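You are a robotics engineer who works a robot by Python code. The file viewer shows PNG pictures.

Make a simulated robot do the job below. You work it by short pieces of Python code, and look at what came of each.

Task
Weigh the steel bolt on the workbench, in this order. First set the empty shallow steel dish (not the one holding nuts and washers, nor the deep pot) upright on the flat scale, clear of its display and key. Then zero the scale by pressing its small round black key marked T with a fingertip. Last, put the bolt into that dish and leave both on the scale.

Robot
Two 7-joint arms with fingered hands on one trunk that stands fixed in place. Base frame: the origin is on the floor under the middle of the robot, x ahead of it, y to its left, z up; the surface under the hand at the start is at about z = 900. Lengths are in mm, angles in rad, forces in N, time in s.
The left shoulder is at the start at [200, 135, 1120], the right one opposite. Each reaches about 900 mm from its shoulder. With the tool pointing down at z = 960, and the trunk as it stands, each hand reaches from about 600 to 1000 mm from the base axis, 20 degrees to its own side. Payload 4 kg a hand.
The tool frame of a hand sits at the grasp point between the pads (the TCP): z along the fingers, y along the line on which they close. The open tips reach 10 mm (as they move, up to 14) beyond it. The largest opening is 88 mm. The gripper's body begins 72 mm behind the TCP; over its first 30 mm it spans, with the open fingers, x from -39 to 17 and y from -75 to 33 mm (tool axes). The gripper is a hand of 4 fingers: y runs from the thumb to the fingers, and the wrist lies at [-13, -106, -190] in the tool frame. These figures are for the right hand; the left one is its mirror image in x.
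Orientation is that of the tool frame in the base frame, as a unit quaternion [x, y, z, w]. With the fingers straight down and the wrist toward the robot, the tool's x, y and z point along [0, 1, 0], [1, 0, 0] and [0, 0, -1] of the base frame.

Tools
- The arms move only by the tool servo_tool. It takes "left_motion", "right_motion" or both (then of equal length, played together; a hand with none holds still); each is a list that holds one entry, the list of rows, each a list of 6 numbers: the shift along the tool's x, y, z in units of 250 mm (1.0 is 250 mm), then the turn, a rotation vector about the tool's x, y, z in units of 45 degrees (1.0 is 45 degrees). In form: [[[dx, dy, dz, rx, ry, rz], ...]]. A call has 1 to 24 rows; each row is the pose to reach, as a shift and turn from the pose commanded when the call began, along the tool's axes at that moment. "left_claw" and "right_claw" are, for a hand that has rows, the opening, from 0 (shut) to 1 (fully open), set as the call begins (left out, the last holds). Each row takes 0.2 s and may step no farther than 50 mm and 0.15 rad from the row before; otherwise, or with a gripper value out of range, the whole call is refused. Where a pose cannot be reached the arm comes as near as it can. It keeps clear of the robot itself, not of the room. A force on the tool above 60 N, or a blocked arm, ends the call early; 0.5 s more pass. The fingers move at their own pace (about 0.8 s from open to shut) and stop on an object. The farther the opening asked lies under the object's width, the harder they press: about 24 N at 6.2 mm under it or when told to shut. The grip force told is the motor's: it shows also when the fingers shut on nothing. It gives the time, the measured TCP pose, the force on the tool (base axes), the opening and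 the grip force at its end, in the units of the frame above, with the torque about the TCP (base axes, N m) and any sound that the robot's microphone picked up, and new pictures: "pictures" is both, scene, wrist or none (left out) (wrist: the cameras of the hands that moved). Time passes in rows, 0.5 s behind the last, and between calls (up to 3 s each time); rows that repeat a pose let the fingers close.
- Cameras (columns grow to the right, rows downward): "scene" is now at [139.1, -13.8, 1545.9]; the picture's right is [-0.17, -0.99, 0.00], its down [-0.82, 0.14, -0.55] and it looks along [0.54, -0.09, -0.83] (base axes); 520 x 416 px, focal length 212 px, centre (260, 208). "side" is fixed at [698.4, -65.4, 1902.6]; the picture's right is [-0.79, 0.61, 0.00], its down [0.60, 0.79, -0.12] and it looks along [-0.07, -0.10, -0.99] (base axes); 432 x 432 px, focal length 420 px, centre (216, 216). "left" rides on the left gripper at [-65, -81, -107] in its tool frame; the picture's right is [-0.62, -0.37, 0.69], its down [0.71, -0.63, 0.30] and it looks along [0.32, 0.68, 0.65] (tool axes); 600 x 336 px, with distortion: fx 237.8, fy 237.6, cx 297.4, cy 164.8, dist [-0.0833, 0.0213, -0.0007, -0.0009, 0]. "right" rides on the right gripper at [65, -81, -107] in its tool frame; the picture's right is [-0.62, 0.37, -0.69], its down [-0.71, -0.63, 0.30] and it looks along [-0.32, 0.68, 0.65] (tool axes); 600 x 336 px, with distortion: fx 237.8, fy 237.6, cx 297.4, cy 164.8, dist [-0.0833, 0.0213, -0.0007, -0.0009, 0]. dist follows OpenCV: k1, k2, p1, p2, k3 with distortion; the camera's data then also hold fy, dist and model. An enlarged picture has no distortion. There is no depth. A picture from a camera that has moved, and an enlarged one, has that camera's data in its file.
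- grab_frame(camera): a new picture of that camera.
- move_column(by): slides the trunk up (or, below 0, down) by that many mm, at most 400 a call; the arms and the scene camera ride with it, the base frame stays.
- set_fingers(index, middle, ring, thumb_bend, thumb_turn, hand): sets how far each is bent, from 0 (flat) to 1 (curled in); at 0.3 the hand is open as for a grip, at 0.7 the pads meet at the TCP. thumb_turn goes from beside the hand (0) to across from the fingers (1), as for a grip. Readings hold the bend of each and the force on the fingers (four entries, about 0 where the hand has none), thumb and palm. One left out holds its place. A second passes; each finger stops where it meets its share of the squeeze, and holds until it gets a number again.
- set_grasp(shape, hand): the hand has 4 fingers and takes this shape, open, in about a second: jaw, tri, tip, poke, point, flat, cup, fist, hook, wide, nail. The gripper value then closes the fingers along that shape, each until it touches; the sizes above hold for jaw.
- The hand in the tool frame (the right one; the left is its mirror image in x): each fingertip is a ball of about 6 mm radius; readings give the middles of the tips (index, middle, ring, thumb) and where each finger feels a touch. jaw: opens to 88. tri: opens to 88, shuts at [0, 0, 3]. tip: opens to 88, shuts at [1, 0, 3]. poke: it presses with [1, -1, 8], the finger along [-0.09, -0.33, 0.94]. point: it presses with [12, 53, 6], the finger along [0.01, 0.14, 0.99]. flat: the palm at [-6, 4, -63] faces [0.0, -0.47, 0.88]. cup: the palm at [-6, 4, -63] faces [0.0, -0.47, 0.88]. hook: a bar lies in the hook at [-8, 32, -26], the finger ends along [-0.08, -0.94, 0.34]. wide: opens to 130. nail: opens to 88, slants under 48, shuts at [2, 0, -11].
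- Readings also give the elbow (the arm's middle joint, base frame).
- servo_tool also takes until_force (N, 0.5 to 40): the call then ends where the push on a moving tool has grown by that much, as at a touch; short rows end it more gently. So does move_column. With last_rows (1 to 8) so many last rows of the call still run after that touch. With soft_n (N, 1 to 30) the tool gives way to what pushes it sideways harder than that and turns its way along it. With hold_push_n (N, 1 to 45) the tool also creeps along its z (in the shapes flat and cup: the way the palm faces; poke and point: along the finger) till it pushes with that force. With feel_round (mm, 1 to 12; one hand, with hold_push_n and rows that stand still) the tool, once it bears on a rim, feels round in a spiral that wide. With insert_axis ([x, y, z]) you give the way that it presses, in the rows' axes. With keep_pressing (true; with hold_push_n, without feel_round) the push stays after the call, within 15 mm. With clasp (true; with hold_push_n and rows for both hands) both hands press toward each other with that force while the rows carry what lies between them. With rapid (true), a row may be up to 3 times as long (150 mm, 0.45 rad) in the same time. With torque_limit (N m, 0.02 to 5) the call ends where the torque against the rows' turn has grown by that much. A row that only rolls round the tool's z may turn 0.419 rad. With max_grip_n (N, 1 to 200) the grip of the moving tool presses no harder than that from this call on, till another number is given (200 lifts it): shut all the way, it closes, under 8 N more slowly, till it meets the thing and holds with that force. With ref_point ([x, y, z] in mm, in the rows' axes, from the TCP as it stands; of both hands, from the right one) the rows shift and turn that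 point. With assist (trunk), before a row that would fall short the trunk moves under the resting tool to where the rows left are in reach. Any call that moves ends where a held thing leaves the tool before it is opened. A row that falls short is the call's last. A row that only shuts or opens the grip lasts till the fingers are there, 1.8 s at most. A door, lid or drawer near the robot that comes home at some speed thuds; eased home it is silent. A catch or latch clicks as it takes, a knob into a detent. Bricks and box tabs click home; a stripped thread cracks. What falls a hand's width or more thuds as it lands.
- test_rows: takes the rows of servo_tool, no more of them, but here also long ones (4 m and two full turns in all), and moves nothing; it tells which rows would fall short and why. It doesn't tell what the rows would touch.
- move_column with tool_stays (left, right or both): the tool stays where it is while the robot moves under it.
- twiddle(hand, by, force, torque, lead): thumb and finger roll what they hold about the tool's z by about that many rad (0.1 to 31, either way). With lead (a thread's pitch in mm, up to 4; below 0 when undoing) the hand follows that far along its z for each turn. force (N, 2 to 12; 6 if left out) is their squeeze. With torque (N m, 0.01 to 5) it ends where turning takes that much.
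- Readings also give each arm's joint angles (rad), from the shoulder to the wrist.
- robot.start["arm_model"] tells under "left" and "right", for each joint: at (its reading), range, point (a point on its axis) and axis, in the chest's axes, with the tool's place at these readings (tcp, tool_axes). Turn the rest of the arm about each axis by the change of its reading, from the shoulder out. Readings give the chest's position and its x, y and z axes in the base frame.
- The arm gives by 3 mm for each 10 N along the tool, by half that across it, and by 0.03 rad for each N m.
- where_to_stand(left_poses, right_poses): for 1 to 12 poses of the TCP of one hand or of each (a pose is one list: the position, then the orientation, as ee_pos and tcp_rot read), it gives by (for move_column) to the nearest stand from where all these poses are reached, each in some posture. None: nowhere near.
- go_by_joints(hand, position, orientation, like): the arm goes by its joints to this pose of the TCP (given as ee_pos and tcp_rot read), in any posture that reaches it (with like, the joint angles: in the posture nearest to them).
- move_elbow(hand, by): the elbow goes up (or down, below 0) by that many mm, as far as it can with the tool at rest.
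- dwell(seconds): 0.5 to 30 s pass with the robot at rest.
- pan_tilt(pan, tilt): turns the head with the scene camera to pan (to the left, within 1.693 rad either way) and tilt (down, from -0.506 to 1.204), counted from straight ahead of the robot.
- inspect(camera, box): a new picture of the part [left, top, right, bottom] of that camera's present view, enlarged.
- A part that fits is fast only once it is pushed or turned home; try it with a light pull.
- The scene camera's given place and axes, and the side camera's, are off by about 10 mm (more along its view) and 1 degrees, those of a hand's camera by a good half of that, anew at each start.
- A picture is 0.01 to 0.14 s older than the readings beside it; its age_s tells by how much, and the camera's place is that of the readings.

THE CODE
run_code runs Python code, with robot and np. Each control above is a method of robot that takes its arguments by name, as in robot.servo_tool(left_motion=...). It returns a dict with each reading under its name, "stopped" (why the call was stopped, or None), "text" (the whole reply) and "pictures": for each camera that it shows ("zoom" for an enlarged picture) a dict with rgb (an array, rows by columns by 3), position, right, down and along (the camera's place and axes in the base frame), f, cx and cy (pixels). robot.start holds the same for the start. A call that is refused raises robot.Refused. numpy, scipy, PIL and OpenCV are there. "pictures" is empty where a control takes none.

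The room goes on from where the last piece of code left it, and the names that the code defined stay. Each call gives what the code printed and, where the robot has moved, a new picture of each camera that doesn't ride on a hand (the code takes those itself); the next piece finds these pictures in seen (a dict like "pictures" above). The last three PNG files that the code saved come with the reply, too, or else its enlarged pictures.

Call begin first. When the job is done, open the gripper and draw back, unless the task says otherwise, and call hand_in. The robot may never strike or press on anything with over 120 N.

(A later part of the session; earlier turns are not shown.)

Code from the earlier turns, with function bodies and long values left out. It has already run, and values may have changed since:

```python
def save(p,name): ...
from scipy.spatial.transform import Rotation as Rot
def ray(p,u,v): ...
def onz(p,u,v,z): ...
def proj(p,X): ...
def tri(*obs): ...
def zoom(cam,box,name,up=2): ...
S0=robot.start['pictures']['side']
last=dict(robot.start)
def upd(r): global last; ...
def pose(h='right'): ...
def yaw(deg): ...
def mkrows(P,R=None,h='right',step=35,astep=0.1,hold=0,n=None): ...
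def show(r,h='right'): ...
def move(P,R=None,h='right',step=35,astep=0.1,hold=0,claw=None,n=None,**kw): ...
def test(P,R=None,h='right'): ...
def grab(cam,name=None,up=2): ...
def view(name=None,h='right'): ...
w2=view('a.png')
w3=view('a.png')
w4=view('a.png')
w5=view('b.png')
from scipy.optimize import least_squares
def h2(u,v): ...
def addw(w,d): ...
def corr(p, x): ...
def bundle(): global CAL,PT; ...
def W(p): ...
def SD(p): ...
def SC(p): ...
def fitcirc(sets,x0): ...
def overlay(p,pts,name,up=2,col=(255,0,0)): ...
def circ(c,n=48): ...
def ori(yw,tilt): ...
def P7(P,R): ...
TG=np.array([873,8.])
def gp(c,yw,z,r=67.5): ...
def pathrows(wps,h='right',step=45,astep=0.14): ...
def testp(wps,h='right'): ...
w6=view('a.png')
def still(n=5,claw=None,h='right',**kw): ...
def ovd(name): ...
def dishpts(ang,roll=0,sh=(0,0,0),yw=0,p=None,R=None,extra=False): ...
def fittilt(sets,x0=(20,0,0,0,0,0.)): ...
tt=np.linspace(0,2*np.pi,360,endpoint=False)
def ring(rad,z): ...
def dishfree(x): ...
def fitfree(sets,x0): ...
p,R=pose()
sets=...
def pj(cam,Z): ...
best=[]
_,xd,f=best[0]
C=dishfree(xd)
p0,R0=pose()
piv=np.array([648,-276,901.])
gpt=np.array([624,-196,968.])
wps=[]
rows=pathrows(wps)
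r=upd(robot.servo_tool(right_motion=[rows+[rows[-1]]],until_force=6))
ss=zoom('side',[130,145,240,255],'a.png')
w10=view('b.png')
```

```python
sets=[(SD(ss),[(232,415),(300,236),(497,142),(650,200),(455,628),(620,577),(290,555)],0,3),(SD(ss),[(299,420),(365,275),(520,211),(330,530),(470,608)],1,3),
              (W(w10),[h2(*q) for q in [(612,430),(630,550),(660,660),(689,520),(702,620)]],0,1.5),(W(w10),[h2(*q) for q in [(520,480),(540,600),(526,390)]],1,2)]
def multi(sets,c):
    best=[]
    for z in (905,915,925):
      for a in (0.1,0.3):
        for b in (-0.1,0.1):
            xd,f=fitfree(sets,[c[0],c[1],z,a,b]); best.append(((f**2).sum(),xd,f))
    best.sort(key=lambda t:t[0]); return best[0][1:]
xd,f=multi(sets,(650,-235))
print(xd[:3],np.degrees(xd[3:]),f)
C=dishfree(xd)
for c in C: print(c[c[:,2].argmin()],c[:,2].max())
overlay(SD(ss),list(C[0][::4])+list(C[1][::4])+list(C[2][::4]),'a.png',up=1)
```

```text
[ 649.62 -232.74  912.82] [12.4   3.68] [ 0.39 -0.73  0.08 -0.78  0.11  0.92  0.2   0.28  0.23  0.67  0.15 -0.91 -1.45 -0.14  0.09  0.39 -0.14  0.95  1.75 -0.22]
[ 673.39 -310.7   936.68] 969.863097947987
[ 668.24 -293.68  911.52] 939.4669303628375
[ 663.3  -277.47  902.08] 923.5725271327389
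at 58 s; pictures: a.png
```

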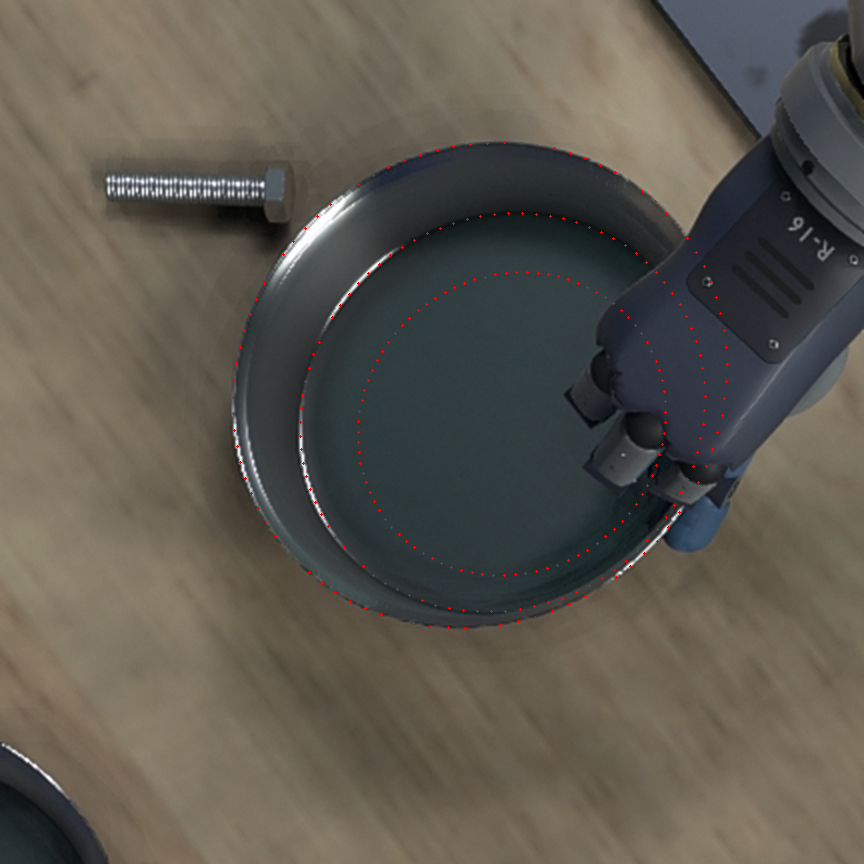

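```python
p0,R0=pose(); piv=np.array([662,-274,902.]); w=-xd[3:]; w=np.r_[w,0]*0.97
wps=[]
for k in range(1,11):
    Q=Rot.from_rotvec(w*k/10)
    wps.append((piv+Q.apply(p0-piv)+[0,0,1.0*min(k,2)/2],Q*R0))
print(wps[-1][0]); testp(wps)
rows=pathrows(wps)
r=upd(robot.servo_tool(right_motion=[rows+[rows[-1]]],until_force=7)); show(r); print(r['right_fingertips'])
ss=zoom('side',[135,145,245,255],'a.png')
w10=view('b.png')
```

```text
[ 622.8  -186.07  929.59]
right hand would fall short: row 7, 8, 9, 10 (row 7: joint 4 at its end (1 is at the shoulder); short by 4.0 mm and 0.017 rad; the last pose is in reach with the trunk moved by -50.0 mm; with assist the robot looks for a place from which the rows are in reach)
right fingertips at the last pose, as now bent (base frame): [[617.0, -181.0, 924.0], [614.0, -195.0, 931.0], [598.0, -193.0, 981.0], [627.0, -161.0, 931.0]]
t 59.2 stop None | pos [624.3, -188.6, 937.5] rot [0.603, 0.765, 0.065, 0.218] F [1.5, -0.8, 3.4] T [-0.36, -0.17, 0.1] open 0.0 grip 24.3 ff [31.9, 0.0, 0.0, 0.0, 30.4, 0.0]
   > right_touch: [[10.6, 0.0, 0.2], -, -, [15.7, 13.0, -7.6]]
   > right hand out of reach, approached as far as the arm can: row 7 (row 7: joint 4 at its end (1 is at the shoulder); short by 4.0 mm and 0.017 rad)
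[[5.7, -4.9, -0.2], [-8.2, -7.7, -4.9], [-20.4, -3.8, -55.2], [19.9, 13.0, -5.8]]
at 59 s; pictures: scene, side, a.png, b.png
```

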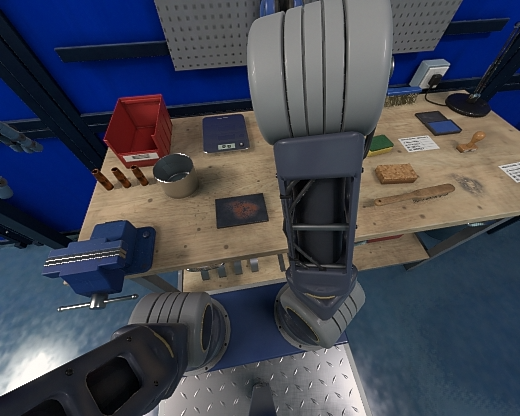

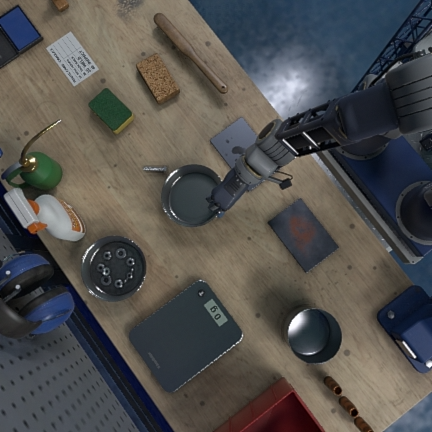

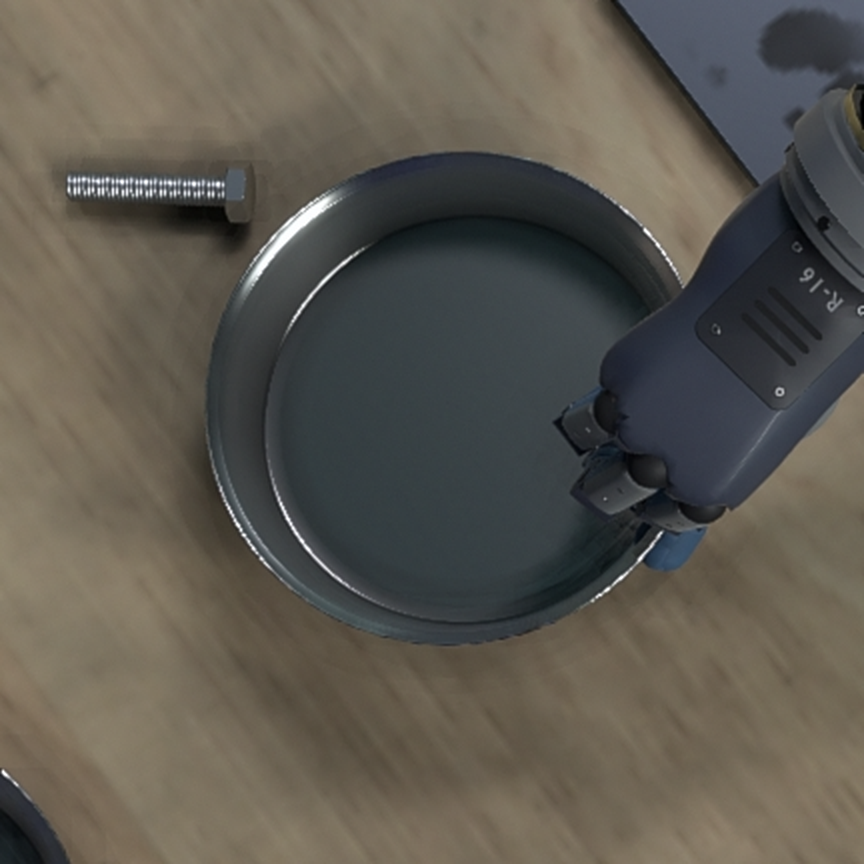

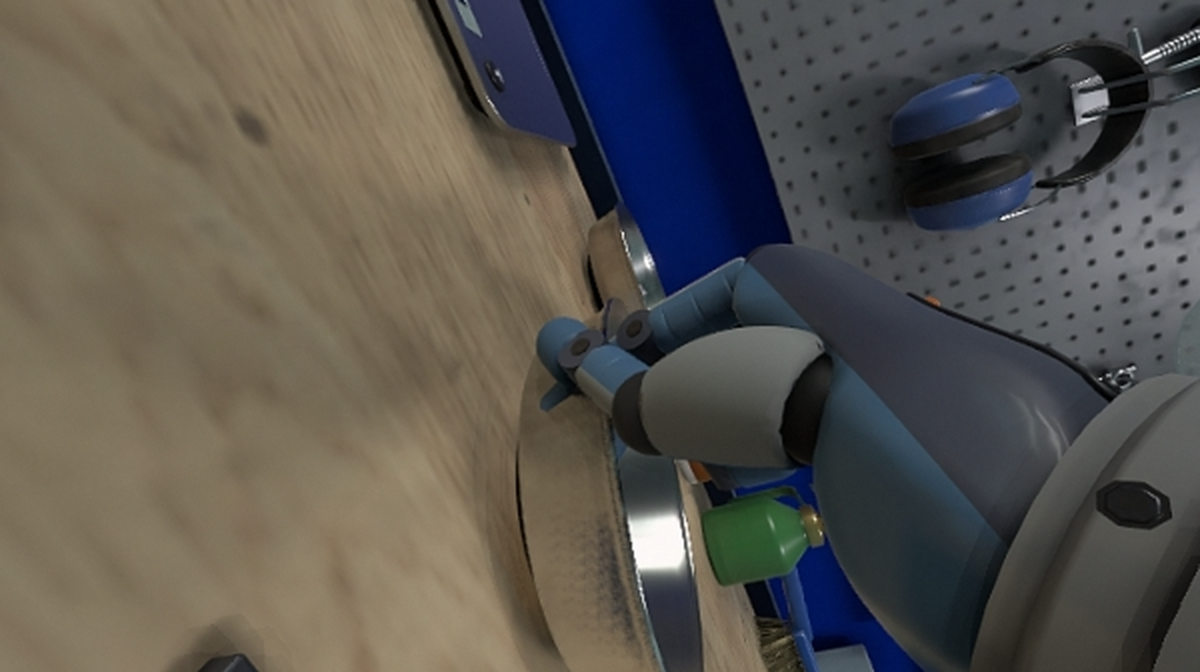

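```python
sets=[(SD(ss),[(205,410),(300,205),(470,152),(650,232),(445,645),(600,598),(255,555)],0,3),(SD(ss),[(266,420),(340,265),(485,216),(310,545),(450,622)],1,3),
              (W(w10),[h2(*q) for q in [(612,430),(630,550),(660,660),(689,520),(702,620)]],0,1.5),(W(w10),[h2(*q) for q in [(520,480),(540,600),(526,390)]],1,2)]
xd,f=multi(sets,(650,-235))
print(xd[:3],np.degrees(xd[3:]),f)
p0,R0=pose(); piv=np.array([662,-272,902.]); w=np.r_[-xd[3:],0]*0.6
wps=[(p0+[0,0,1.5],R0),(p0+[10,8,1.5],R0),(p0+[22,18,1.5],R0)]
for k in range(1,5):
    Q=Rot.from_rotvec(w*k/4)
    wps.append((piv+Q.apply(p0-piv)+[22,18,0.5],Q*R0))
print(wps[-1][0]); testp(wps+[(wps[-1][0]+[-5,80,0],wps[-1][1])])
```

```text
[ 648.94 -231.79  908.27] [5.58 1.91] [ 0.37  1.31 -0.42  0.41  0.12  0.55  0.92 -0.3   0.22 -0.03 -0.9   0.65 -1.19 -0.04 -0.04  0.4  -0.07  0.98  1.63 -0.1 ]
[ 645.65 -168.69  932.3 ]
every row is in reach
right fingertips at the last pose, as now bent (base frame): [[635.0, -84.0, 929.0], [634.0, -98.0, 936.0], [618.0, -98.0, 986.0], [647.0, -65.0, 937.0]]
at 59 s; pictures: scene, side
```

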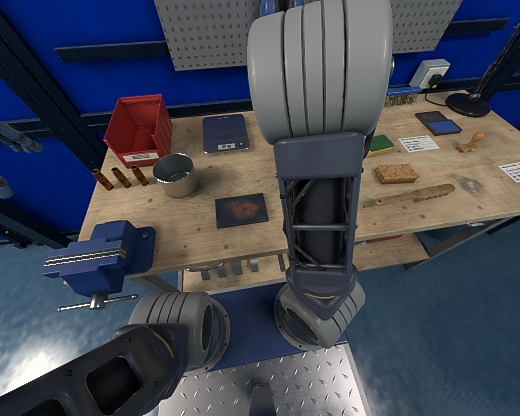

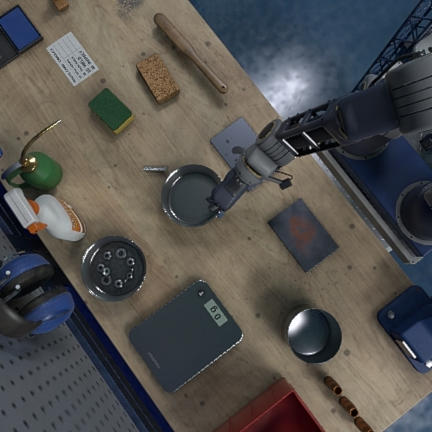

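```python
rows=pathrows(wps,step=6)
r=upd(robot.servo_tool(right_motion=[rows+[rows[-1]]],until_force=8)); show(r); print(r['right_fingertips'])
if r['stopped'] is None:
    p,R=pose()
    r=move(p+[-8,80,0],R,step=5,hold=1,until_force=8); print(r['right_fingertips'])
q=proj(SD(S0),[665,-135,935]); 
ss=zoom('side',[int(q[0]-55),int(q[1]-55),int(q[0]+55),int(q[1]+55)],'a.png')
w10=view('b.png')
```

```text
t 61.8 stop None | pos [644.7, -169.8, 934.7] rot [0.599, 0.761, 0.05, 0.245] F [-0.2, -1.3, 5.1] T [-0.46, -0.38, 0.0] open 0.0 grip 23.9 ff [39.3, 0.0, 0.1, 0.1, 36.8, 0.0]
   > right_touch: [[10.2, -3.9, 0.2], -, -, [10.6, 1.6, -22.1]]
[[3.8, -7.7, -2.2], [-9.2, -8.4, -4.3], [-20.4, -3.8, -55.2], [18.9, 14.8, -7.8]]
t 65.6 stop None | pos [636.3, -90.2, 933.4] rot [0.6, 0.762, 0.052, 0.236] F [0.5, -2.0, 0.3] T [0.02, 0.05, 0.01] open 0.0 grip 23.7 ff [0.0, 0.1, 0.0, 0.1, 0.0, 0.0]
[[1.1, -14.7, -7.1], [-9.2, -8.4, -4.3], [-20.4, -3.8, -55.2], [14.7, 19.1, -8.6]]
at 66 s; pictures: scene, side, a.png, b.png
```

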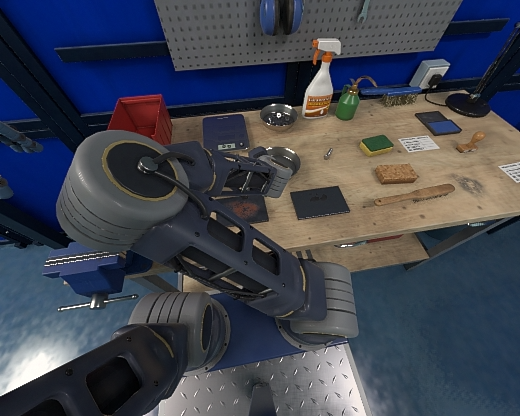

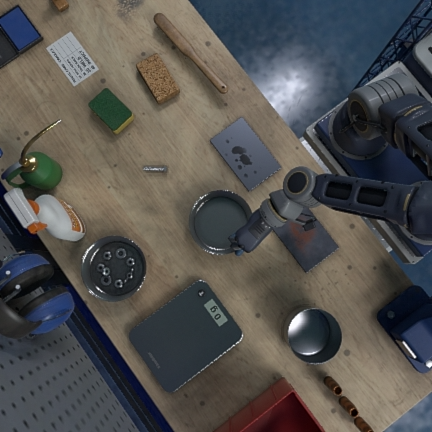

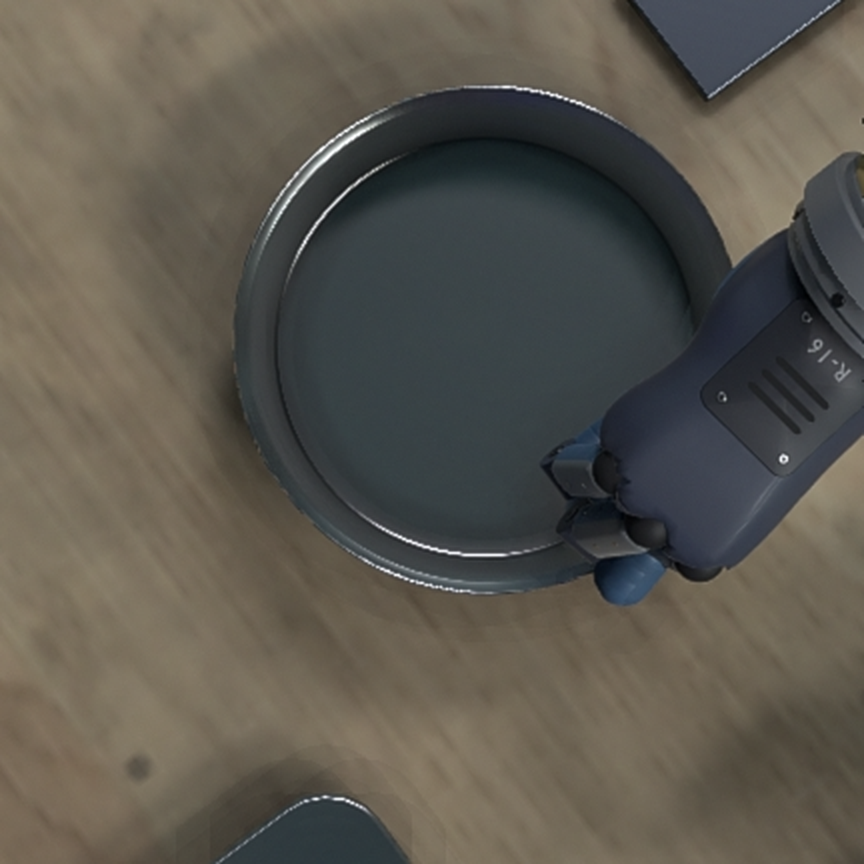

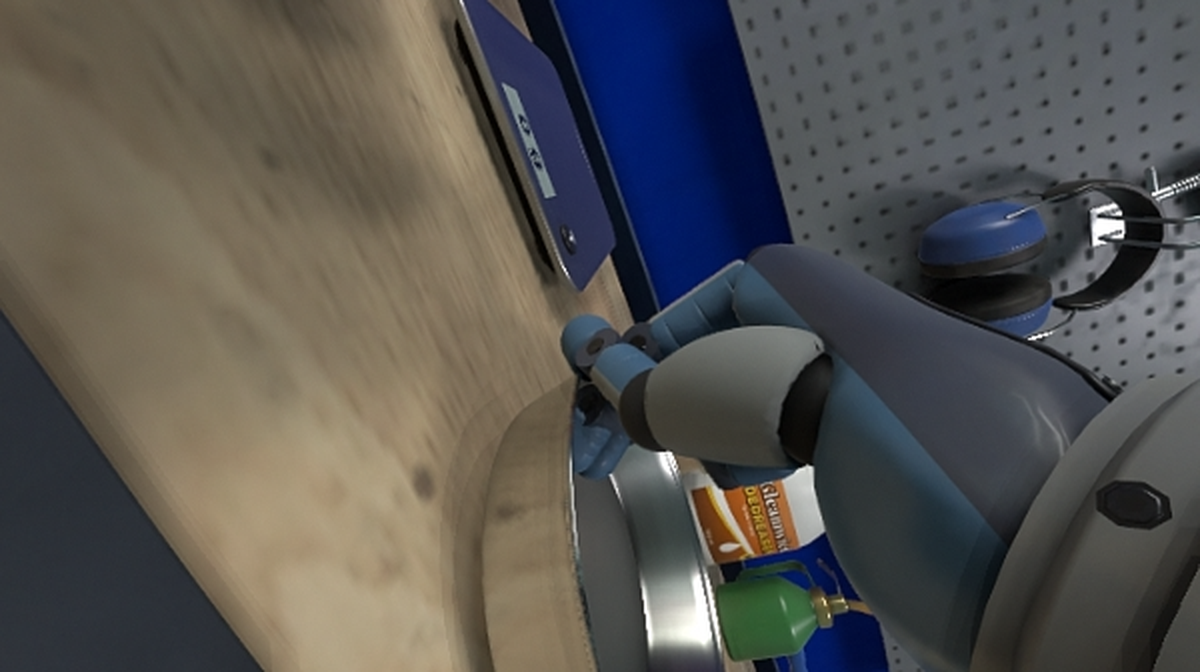

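```python
p,R=pose(); print([p+R.apply(t) for t in last['right_fingertips']], last['right_joint angles'],last['right_elbow'],last['left_elbow'])
r=move(p+[0,0,30],R,step=4,until_force=3)
if r['stopped'] is None:
    r=move(p+[0,0,90],R,step=20)
print(last['right_joint angles'],last['right_elbow'])
ss=zoom('side',[int(q[0]-55),int(q[1]-55),int(q[0]+55),int(q[1]+55)],'a.png')
```

```text
[array([620.02, -91.74, 934.01]), array([ 628.55, -100.27,  936.89]), array([613.02, -99.14, 986.84]), array([647.21, -69.4 , 943.55])] [-1.316, 0.791, -1.426, 2.546, 2.616, 0.846, -2.423] [302.4, 105.9, 1259.4] [66.3, 179.3, 1345.4]
t 67.7 stop None | pos [636.7, -89.7, 961.6] rot [0.6, 0.762, 0.052, 0.236] F [0.8, 1.3, 0.4] T [0.03, -0.02, 0.0] open 0.0 grip 24.0 ff [0.0, 0.0, 0.1, 0.1, 0.1, 0.0]
t 68.9 stop None | pos [635.4, -88.7, 1023.8] rot [0.6, 0.763, 0.052, 0.235] F [0.5, 0.3, 0.1] T [0.01, -0.03, -0.01] open 0.0 grip 24.2 ff [0.0, 0.0, 0.0, 0.0, 0.0, 0.1]
[-1.649, 0.518, -1.766, 2.44, 2.323, 0.503, -2.34] [222.8, 39.9, 1326.5]
at 69 s; pictures: scene, side, a.png
```

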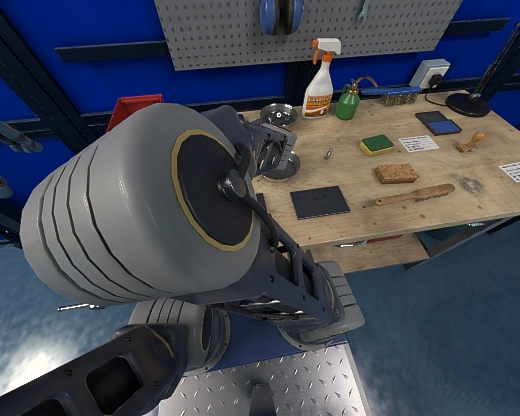

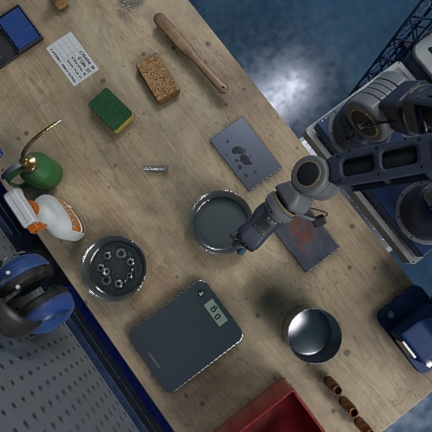

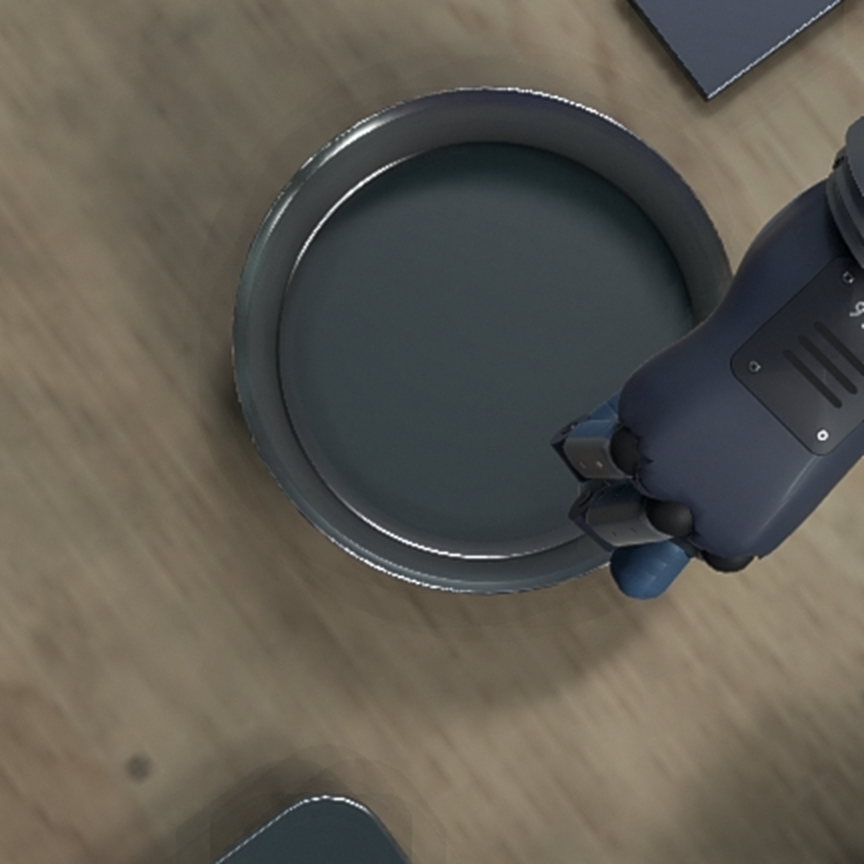

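```python
x,f=fitcirc([(SD(ss),[(232,345),(485,87),(480,594),(305,168),(665,165),(305,520)])],[640,-148,944.7,74]); 
def fitc(cam,pts,z):
    X=np.array([onz(cam,*q,z)[:2] for q in pts]); s=least_squares(lambda x:np.linalg.norm(X-x[:2],axis=1)-x[2],[*X.mean(0),70]); return s.x,s.fun
print(fitc(SD(ss),[(232,345),(485,87),(480,594),(305,168),(665,165),(305,520)],944.7))
print(fitc(SD(ss),[(278,350),(490,143),(485,558),(345,195),(690,310)],916.3))
DC=fitc(SD(ss),[(232,345),(485,87),(480,594),(305,168),(665,165),(305,520)],944.7)[0][:2]
r=upd(robot.set_grasp(shape='jaw',hand='right')); show(r)
for yw in (65,75,85):
  for tl in (10,20):
    out=[]
    for cs in ([(DC,925),(DC,990)],[(TG,945),(TG,990)],[(DC,925),(DC,990),(TG,945),(TG,990)]):
        out.append(robot.where_to_stand(right_poses=[P7(gp(c,yw,z),ori(yw,tl)) for c,z in cs],left_poses=[P7(gp(c,-yw,z),ori(-yw,tl)) for c,z in cs])['text'])
    print(yw,tl,out)
```

```text
(array([ 636.81, -147.78,   73.98]), array([ 0.04,  0.79, -0.06, -0.64, -0.36,  0.23]))
(array([ 636.58, -148.14,   62.6 ]), array([-0.32, -0.12,  0.14,  0.37, -0.07]))
t 69.8 stop None | pos [635.6, -88.9, 1023.6] rot [0.6, 0.763, 0.053, 0.235] F [-0.9, -0.8, -0.6] T [0.01, 0.02, 0.01] open 82.9 grip 0.1 ff [0.0, 0.0, 0.0, 0.1, 0.0, 0.1]
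65 10 ['by: 0.0', 'by: 100.0', 'by: 100.0']
65 20 ['by: 0.0', 'by: 100.0', 'by: 100.0']
75 10 ['by: 0.0', 'by: 100.0', 'by: 100.0']
75 20 ['by: 0.0', 'by: 100.0', 'by: 100.0']
85 10 ['by: 0.0', 'by: None', 'by: None']
85 20 ['by: 0.0', 'by: None', 'by: None']
at 70 s; pictures: scene, side
```

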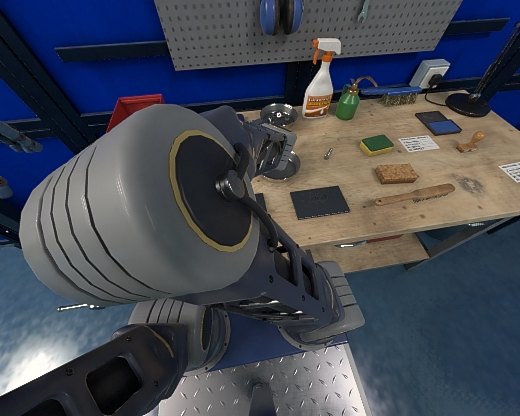

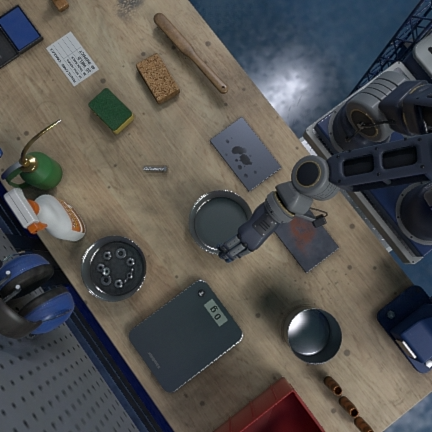

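```python
r=upd(robot.move_column(by=100)); show(r)
Rr=ori(75,15); Rl=ori(-75,15)
Pr=gp(DC,75,925)-Rr.apply([0,0,130]); print(Pr)
try:
    r=upd(robot.go_by_joints(hand='right',position=list(map(float,Pr+[0,-20,30])),orientation=list(map(float,Rr.as_quat())),like=[0.0,0.4,-0.5,1.6,0.8,1.2,-1.8])); show(r); print(r['right_joint angles'],r['right_elbow'])
except robot.Refused as e: print('refused',e)
sc2=grab('scene')
zb=zoom('scene',[100,90,260,220],'a.png')
zs=zoom('side',[190,290,400,432],'b.png')
print('noz',tri((W(w2),*h2(938,172)),(W(w5),*h2(1048,185)),(W(w6),*h2(890,235)),(W(w4),*h2(1036,323))))
```

```text
t 71.6 stop None | pos [638.6, -88.8, 1122.6] rot [0.6, 0.763, 0.052, 0.235] F [-1.0, 0.0, 0.6] T [0.01, -0.01, 0.02] open 86.9 grip 0.0 ff [0.1, 0.0, 0.0, 0.1, 0.0, 0.1]
[ 610.63 -245.48 1050.57]
t 76.5 stop None | pos [611.1, -266.2, 1080.6] rot [0.13, 0.983, 0.128, 0.018] F [0.2, 0.7, 0.1] T [-0.03, 0.01, 0.02] open 86.9 grip 0.0 ff [0.0, 0.1, 0.0, 0.0, 0.0, 0.0]
[0.497, 0.494, -0.18, 1.765, 0.899, 1.454, -2.365] [374.5, -238.5, 1410.8]
noz (array([ 928.15, -321.01, 1161.45]), [2.1, 0.6, 1.5, 1.4])
at 76 s; pictures: scene, side, a.png, b.png
```

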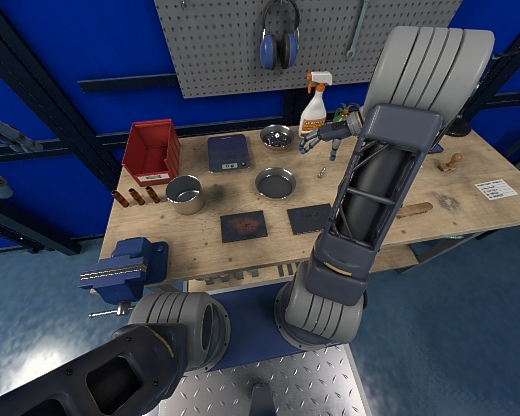

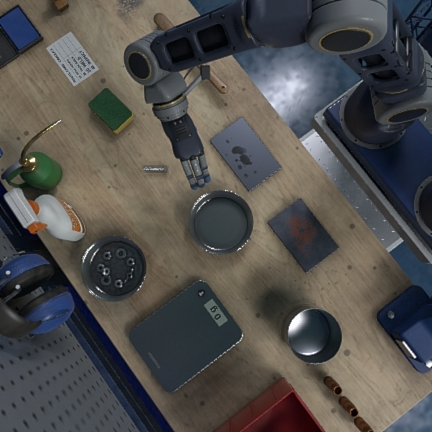

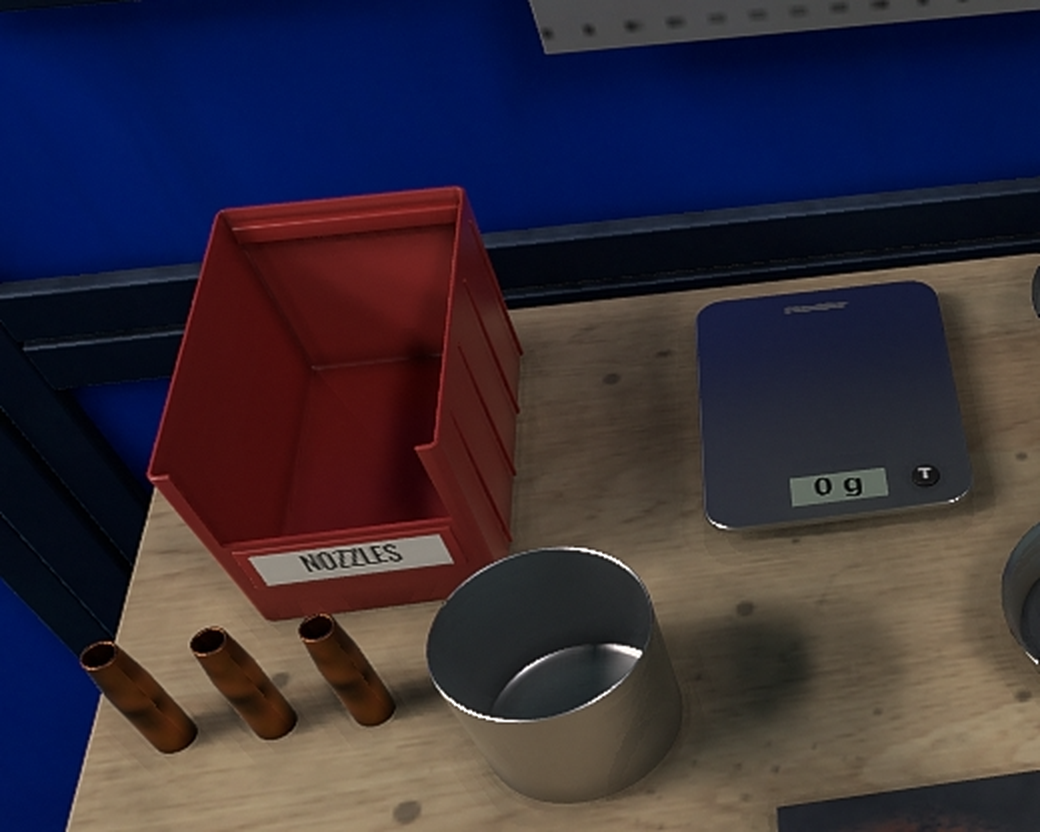

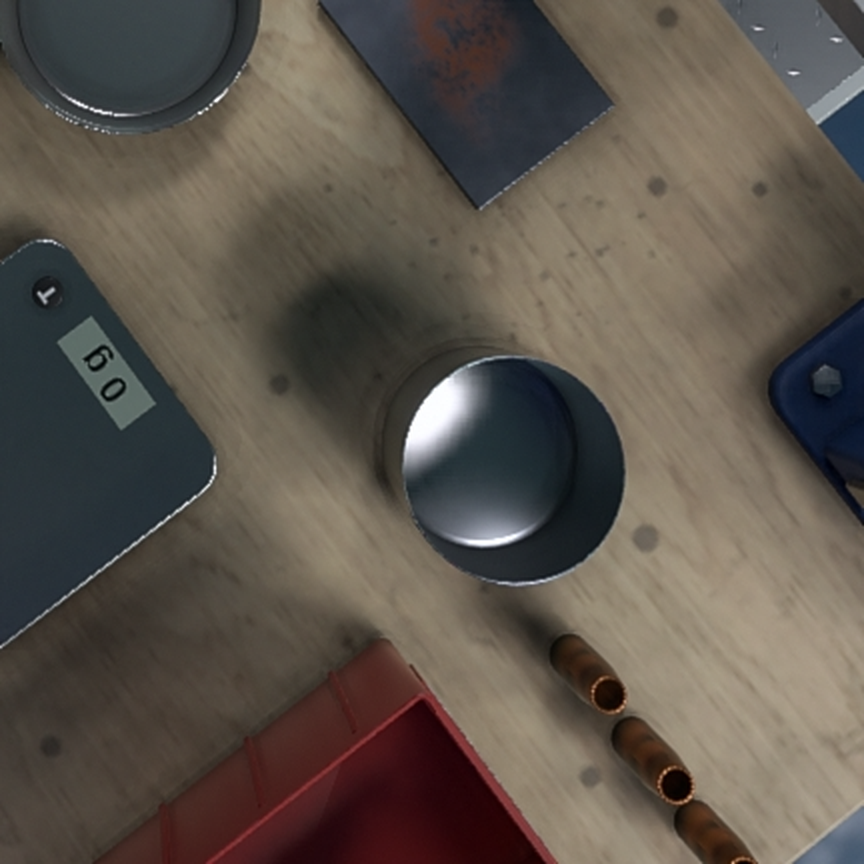

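```python
print('bin far top',tri((SC(zb),462,188),(W(w3),*h2(774,141))))
print('bin far bot',onz(W(w3),*h2(685,190),902),'near bot',onz(SD(zs),385,640,902))
print('bin near top',tri((SC(zb),436,443),(SD(zs),424,696)))
print('pot',tri((SC(zb),541,634),(SD(zs),513,470)))
print('muff bottom',tri((SC(sc2),268,70),(W(w5),*h2(1030,50))), tri((SC(sc2),268,55),(W(w4),*h2(1100,80))))
AM=robot.start['arm_model']
def fk(h,q,chest):
    m=AM[h]; T=np.eye(4); pts=[]
    for i in range(7):
        a=np.array(m['axis'][i]);a/=np.linalg.norm(a); c=np.array(m['point'][i])
        pts.append(T[:3,:3]@c+T[:3,3]+chest)
        Q=Rot.from_rotvec(a*(q[i]-m['at'][i])).as_matrix(); M=np.eye(4); M[:3,:3]=Q; M[:3,3]=c-Q@c; T=T@M
    return T[:3,:3]@np.array(m['tcp'])+T[:3,3]+chest, Rot.from_matrix(T[:3,:3]@np.array(m['tool_axes']).T), np.array(pts)
ch=np.array(last['chest position']); print(ch)
p,R,pts=fk('right',last['right_joint angles'],ch); print(p,R.as_quat(),pts)
def ik(h,P,R,q0,chest,wq=3.0):
    rg=np.array(AM[h]['range'])
    def res(q):
        p,r,_=fk(h,q,chest); return np.r_[p-P,200*(r.inv()*R).as_rotvec(),wq*(q-np.array(q0))]
    s=least_squares(res,np.clip(q0,rg[:,0]+1e-3,rg[:,1]-1e-3),bounds=(rg[:,0],rg[:,1])); return s.x,np.linalg.norm(s.fun[:6])
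for yw,tl in ((75,15),(70,15),(75,8)):
    q=last['right_joint angles']
    for c,z in ((DC,925),(DC,975),((DC+TG)/2,975),(TG,975),(TG,945)):
        q,e=ik('right',gp(c,yw,z),ori(yw,tl),q,ch); print('R',q,round(e,1),fk('right',q,ch)[2][5])
    q=[0.0,0.4,-0.5,1.6,-0.8,1.2,-1.8]
    for c,z in ((DC,925),(DC,975),((DC+TG)/2,975),(TG,975),(TG,945)):
        q,e=ik('left',gp(c,-yw,z),ori(-yw,tl),q,ch); print('L',q,round(e,1),fk('left',q,ch)[2][5],fk('left',q,ch)[2][3])
```

```text
bin far top (array([ 958.45,  214.48, 1027.93]), [1.0, 1.0])
bin far bot [967.09 228.84 902.  ] near bot [735.8  219.14 902.  ]
bin near top (array([ 732.7 ,  215.24, 1025.32]), [0.5, 0.5])
pot (array([627.98, 169.64, 981.46]), [0.3, 0.3])
muff bottom (array([ 958.24, -204.66, 1178.94]), [27.5, 27.5]) (array([ 944.48, -168.22, 1232.3 ]), [4.8, 4.8])
[ 200.4    0.2 1109.8]
[ 608.57 -265.41 1082.44] [0.13 0.98 0.13 0.02] [[ 199.6  -134.7   960.3 ]
 [ 199.54 -134.62 1110.3 ]
 [ 244.46 -159.09 1205.54]
 [ 374.5  -237.13 1410.48]
 [ 454.1  -302.26 1374.94]
 [ 580.84 -414.43 1238.75]
 [ 595.36 -361.3  1195.48]]
R [ 0.44  0.76 -0.11  1.91  1.07  1.16 -2.65] 0.0 [ 592.42 -362.55 1080.94]
R [ 0.43  0.65 -0.12  1.91  1.03  1.21 -2.55] 0.0 [ 592.37 -362.53 1130.92]
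R [ 0.25  0.8  -0.06  1.58  1.1   1.15 -2.28] 0.0 [ 710.41 -284.64 1130.92]
R [ 0.08  1.07 -0.07  0.99  1.07  1.19 -1.91] 0.1 [ 828.4  -206.74 1130.92]
R [ 0.09  1.12 -0.06  0.99  1.08  1.16 -1.96] 0.0 [ 828.55 -206.75 1100.93]
L [-0.26  0.68 -0.1   2.11  1.73  0.86 -2.68] 0.3 [ 592.7    66.91 1081.16] [ 446.86   74.48 1367.84]
L [-0.27  0.55 -0.12  2.12  1.61  0.85 -2.52] 0.0 [ 592.26   66.89 1130.98] [ 412.99   80.72 1397.79]
L [-0.14  0.77 -0.23  1.67  1.36  1.06 -2.27] 0.1 [ 710.27  144.76 1130.99] [ 473.57  104.61 1345.17]
L [ 0.01  1.1  -0.29  0.98  1.25  1.3  -1.96] 0.1 [ 828.26  222.64 1130.98] [ 536.02  149.18 1243.73]
L [ 0.01  1.14 -0.28  0.98  1.26  1.28 -2.  ] 0.0 [ 828.45  222.66 1100.99] [ 541.81  150.38 1227.97]
R [ 0.45  0.73 -0.11  1.98  1.15  1.11 -2.68] 0.0 [ 573.88 -357.87 1080.94]
R [ 0.43  0.62 -0.13  1.98  1.1   1.17 -2.57] 0.0 [ 573.82 -357.84 1130.92]
R [ 0.24  0.76 -0.06  1.66  1.17  1.08 -2.3 ] 0.0 [ 691.87 -279.95 1130.92]
R [ 0.07  1.01 -0.08  1.13  1.13  1.09 -1.94] 0.1 [ 809.88 -202.05 1130.91]
R [ 0.08  1.06 -0.06  1.13  1.15  1.07 -1.99] 0.0 [ 810.01 -202.06 1100.93]
L [-0.39  0.67 -0.23  2.18  1.87  0.91 -2.71] 0.3 [ 574.17   62.25 1081.16] [ 435.34   48.16 1371.07]
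L [-0.4   0.54 -0.25  2.18  1.76  0.87 -2.55] 0.0 [ 573.72   62.19 1130.98] [ 400.43   59.68 1402.05]
L [-0.24  0.75 -0.35  1.75  1.49  1.06 -2.3 ] 0.1 [ 691.73  140.06 1130.98] [ 464.58   83.17 1351.62]
L [-0.06  1.05 -0.4   1.12  1.38  1.26 -2.  ] 0.1 [ 809.76  217.94 1130.98] [ 529.    129.34 1260.75]
L [-0.06  1.1  -0.39  1.12  1.4   1.24 -2.04] 0.0 [ 809.91  217.96 1101.  ] [ 535.78  130.62 1244.99]
R [ 0.38  0.71 -0.13  1.93  1.03  1.06 -2.59] 0.0 [ 597.63 -343.11 1098.23]
R [ 0.36  0.6  -0.15  1.92  0.98  1.12 -2.49] 0.0 [ 597.57 -343.08 1148.22]
R [ 0.18  0.77 -0.1   1.57  1.02  1.09 -2.2 ] 0.0 [ 715.62 -265.19 1148.22]
R [ 0.03  1.06 -0.12  0.96  0.98  1.18 -1.82] 0.1 [ 833.6 -187.3 1148.2]
R [ 0.03  1.11 -0.11  0.97  0.99  1.14 -1.86] 0.0 [ 833.76 -187.3  1118.23]
L [-0.24  0.64 -0.02  2.09  1.6   0.69 -2.54] 0.4 [ 597.95   47.41 1098.47] [ 438.77   78.69 1376.31]
L [-0.26  0.52 -0.05  2.08  1.46  0.71 -2.35] 0.0 [ 597.45   47.44 1148.26] [ 405.16   82.63 1403.8 ]
L [-0.15  0.74 -0.18  1.65  1.21  0.95 -2.13] 0.1 [ 715.47  125.32 1148.26] [ 467.43  102.89 1351.93]
L [-0.    1.08 -0.26  0.95  1.09  1.25 -1.86] 0.1 [ 833.46  203.19 1148.26] [ 533.88  143.84 1249.45]
L [ 0.    1.12 -0.24  0.96  1.1   1.21 -1.9 ] 0.0 [ 833.66  203.21 1118.28] [ 539.55  144.79 1234.89]
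at 76 s; pictures: none, as the robot has not moved
```

```python
YW=73; TL=11
Rr=ori(YW,TL); Rl=ori(-YW,TL)
def move2(Pr,Pl,Rr_=None,Rl_=None,step=20,astep=0.1,hold=1,claw=None,**kw):
    n=max(len(mkrows(Pr,Rr_,'right',step,astep)),len(mkrows(Pl,Rl_,'left',step,astep)))
    a=dict(right_motion=[mkrows(Pr,Rr_,'right',n=n,hold=hold)],left_motion=[mkrows(Pl,Rl_,'left',n=n,hold=hold)])
    if claw is not None: a['right_claw']=claw; a['left_claw']=claw
    r=upd(robot.servo_tool(**a,**kw)); show(r,'right'); show(r,'left'); return r
r=move(gp(DC,YW,1030,r=85),Rr,claw=0.4,hold=2)
Pl=gp(DC,-YW,1150,r=150)
r=upd(robot.go_by_joints(hand='left',position=list(map(float,Pl)),orientation=list(map(float,Rl.as_quat())),like=[-0.25,0.3,-0.15,2.05,1.2,0.9,-2.1])); show(r,'left'); print(r['left_joint angles'],r['left_elbow'])
testp([(gp(DC,-YW,1030,r=85),Rl),(gp(DC,-YW,926,r=67),Rl),(gp(DC,-YW,965,r=67),Rl),(gp([868,8],-YW,965,r=67),Rl)],'left')
testp([(gp(DC,YW,926,r=67),Rr),(gp(DC,YW,965,r=67),Rr),(gp([868,8],YW,965,r=67),Rr)],'right')
```

```text
t 77.7 stop None | pos [610.0, -230.3, 1031.4] rot [0.147, 0.984, 0.097, 0.012] F [0.0, 0.2, 0.4] T [0.02, 0.03, 0.01] open 35.9 grip 0.0 ff [0.0, 0.0, 0.0, 0.0, 0.0, 0.0]
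t 80.5 stop None | pos [592.4, -3.2, 1149.1] rot [0.984, 0.148, 0.014, 0.094] F [-0.7, -0.5, 0.4] T [0.0, 0.01, 0.03] open 87.5 grip 0.0 ff [0.0, 0.0, 0.0, 0.0, 0.1, 0.0]
[-0.41, 0.117, -0.44, 2.053, 1.065, 1.025, -1.906] [276.1, 118.3, 1465.4]
every row is in reach
left fingertips at the last pose, as now bent (base frame): [[859.0, 22.0, 973.0], [872.0, 25.0, 973.0], [886.0, 30.0, 976.0], [835.0, 117.0, 955.0]]
every row is in reach
right fingertips at the last pose, as now bent (base frame): [[852.0, -29.0, 965.0], [865.0, -34.0, 965.0], [879.0, -38.0, 968.0], [843.0, -76.0, 956.0]]
at 80 s; pictures: scene, side
```

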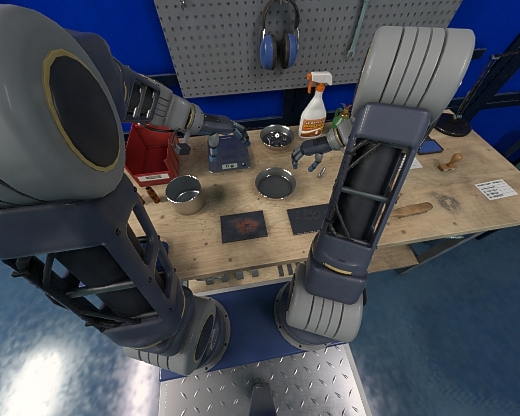

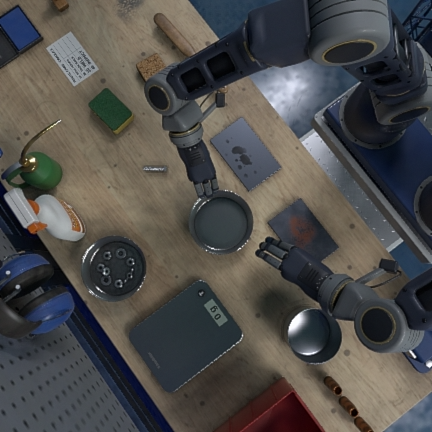

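```python
r=move(gp(DC,-YW,1030,r=85),Rl,'left',claw=0.4,hold=3)
r=move2(gp(DC,YW,966,r=75),gp(DC,-YW,966,r=75),Rr,Rl,hold=2)
print(r['right_fingertips'],r['left_fingertips'])
RIM2=[DC[0],DC[1],942.5,74.1]; BOT2=[DC[0],DC[1],914,62.4]
wr=view(); wl=view(h='left')
p,R=pose(); overlay(W(wr),circ(RIM2,90)+circ(BOT2,90)+[p+R.apply(t) for t in wr['tips']],'a.png')
p,R=pose('left'); overlay(wl,circ(RIM2,90)+circ(BOT2,90)+[p+R.apply(t) for t in wl['tips']],'b.png')
```

```text
t 82.1 stop None | pos [613.8, -64.7, 1030.5] rot [0.984, 0.148, 0.014, 0.094] F [0.7, -1.5, 0.7] T [0.02, 0.0, -0.01] open 35.1 grip 0.0 ff [0.0, 0.0, 0.0, 0.0, 0.0, 0.0]
t 83.7 stop None | pos [614.8, -217.3, 963.8] rot [0.146, 0.985, 0.094, 0.014] F [0.4, 0.1, 0.1] T [0.01, -0.01, 0.02] open 34.1 grip 0.1 ff [0.0, 0.1, 0.0, 0.2, 0.0, 0.0]
t 83.7 stop None | pos [612.9, -77.3, 966.8] rot [0.985, 0.144, 0.015, 0.094] F [0.8, -0.3, 0.0] T [-0.03, 0.01, 0.0] open 35.1 grip 0.2 ff [0.0, 0.0, 0.1, 0.1, 0.0, 0.0]
[[4.8, 23.9, 3.1], [-8.3, 22.6, 2.7], [-24.1, 23.8, -0.4], [-0.3, -23.5, 2.8]] [[-4.5, 23.1, 3.4], [7.9, 23.2, 3.4], [23.0, 24.1, 0.3], [0.3, -24.3, 2.4]]
at 84 s; pictures: scene, side, a.png, b.png
```

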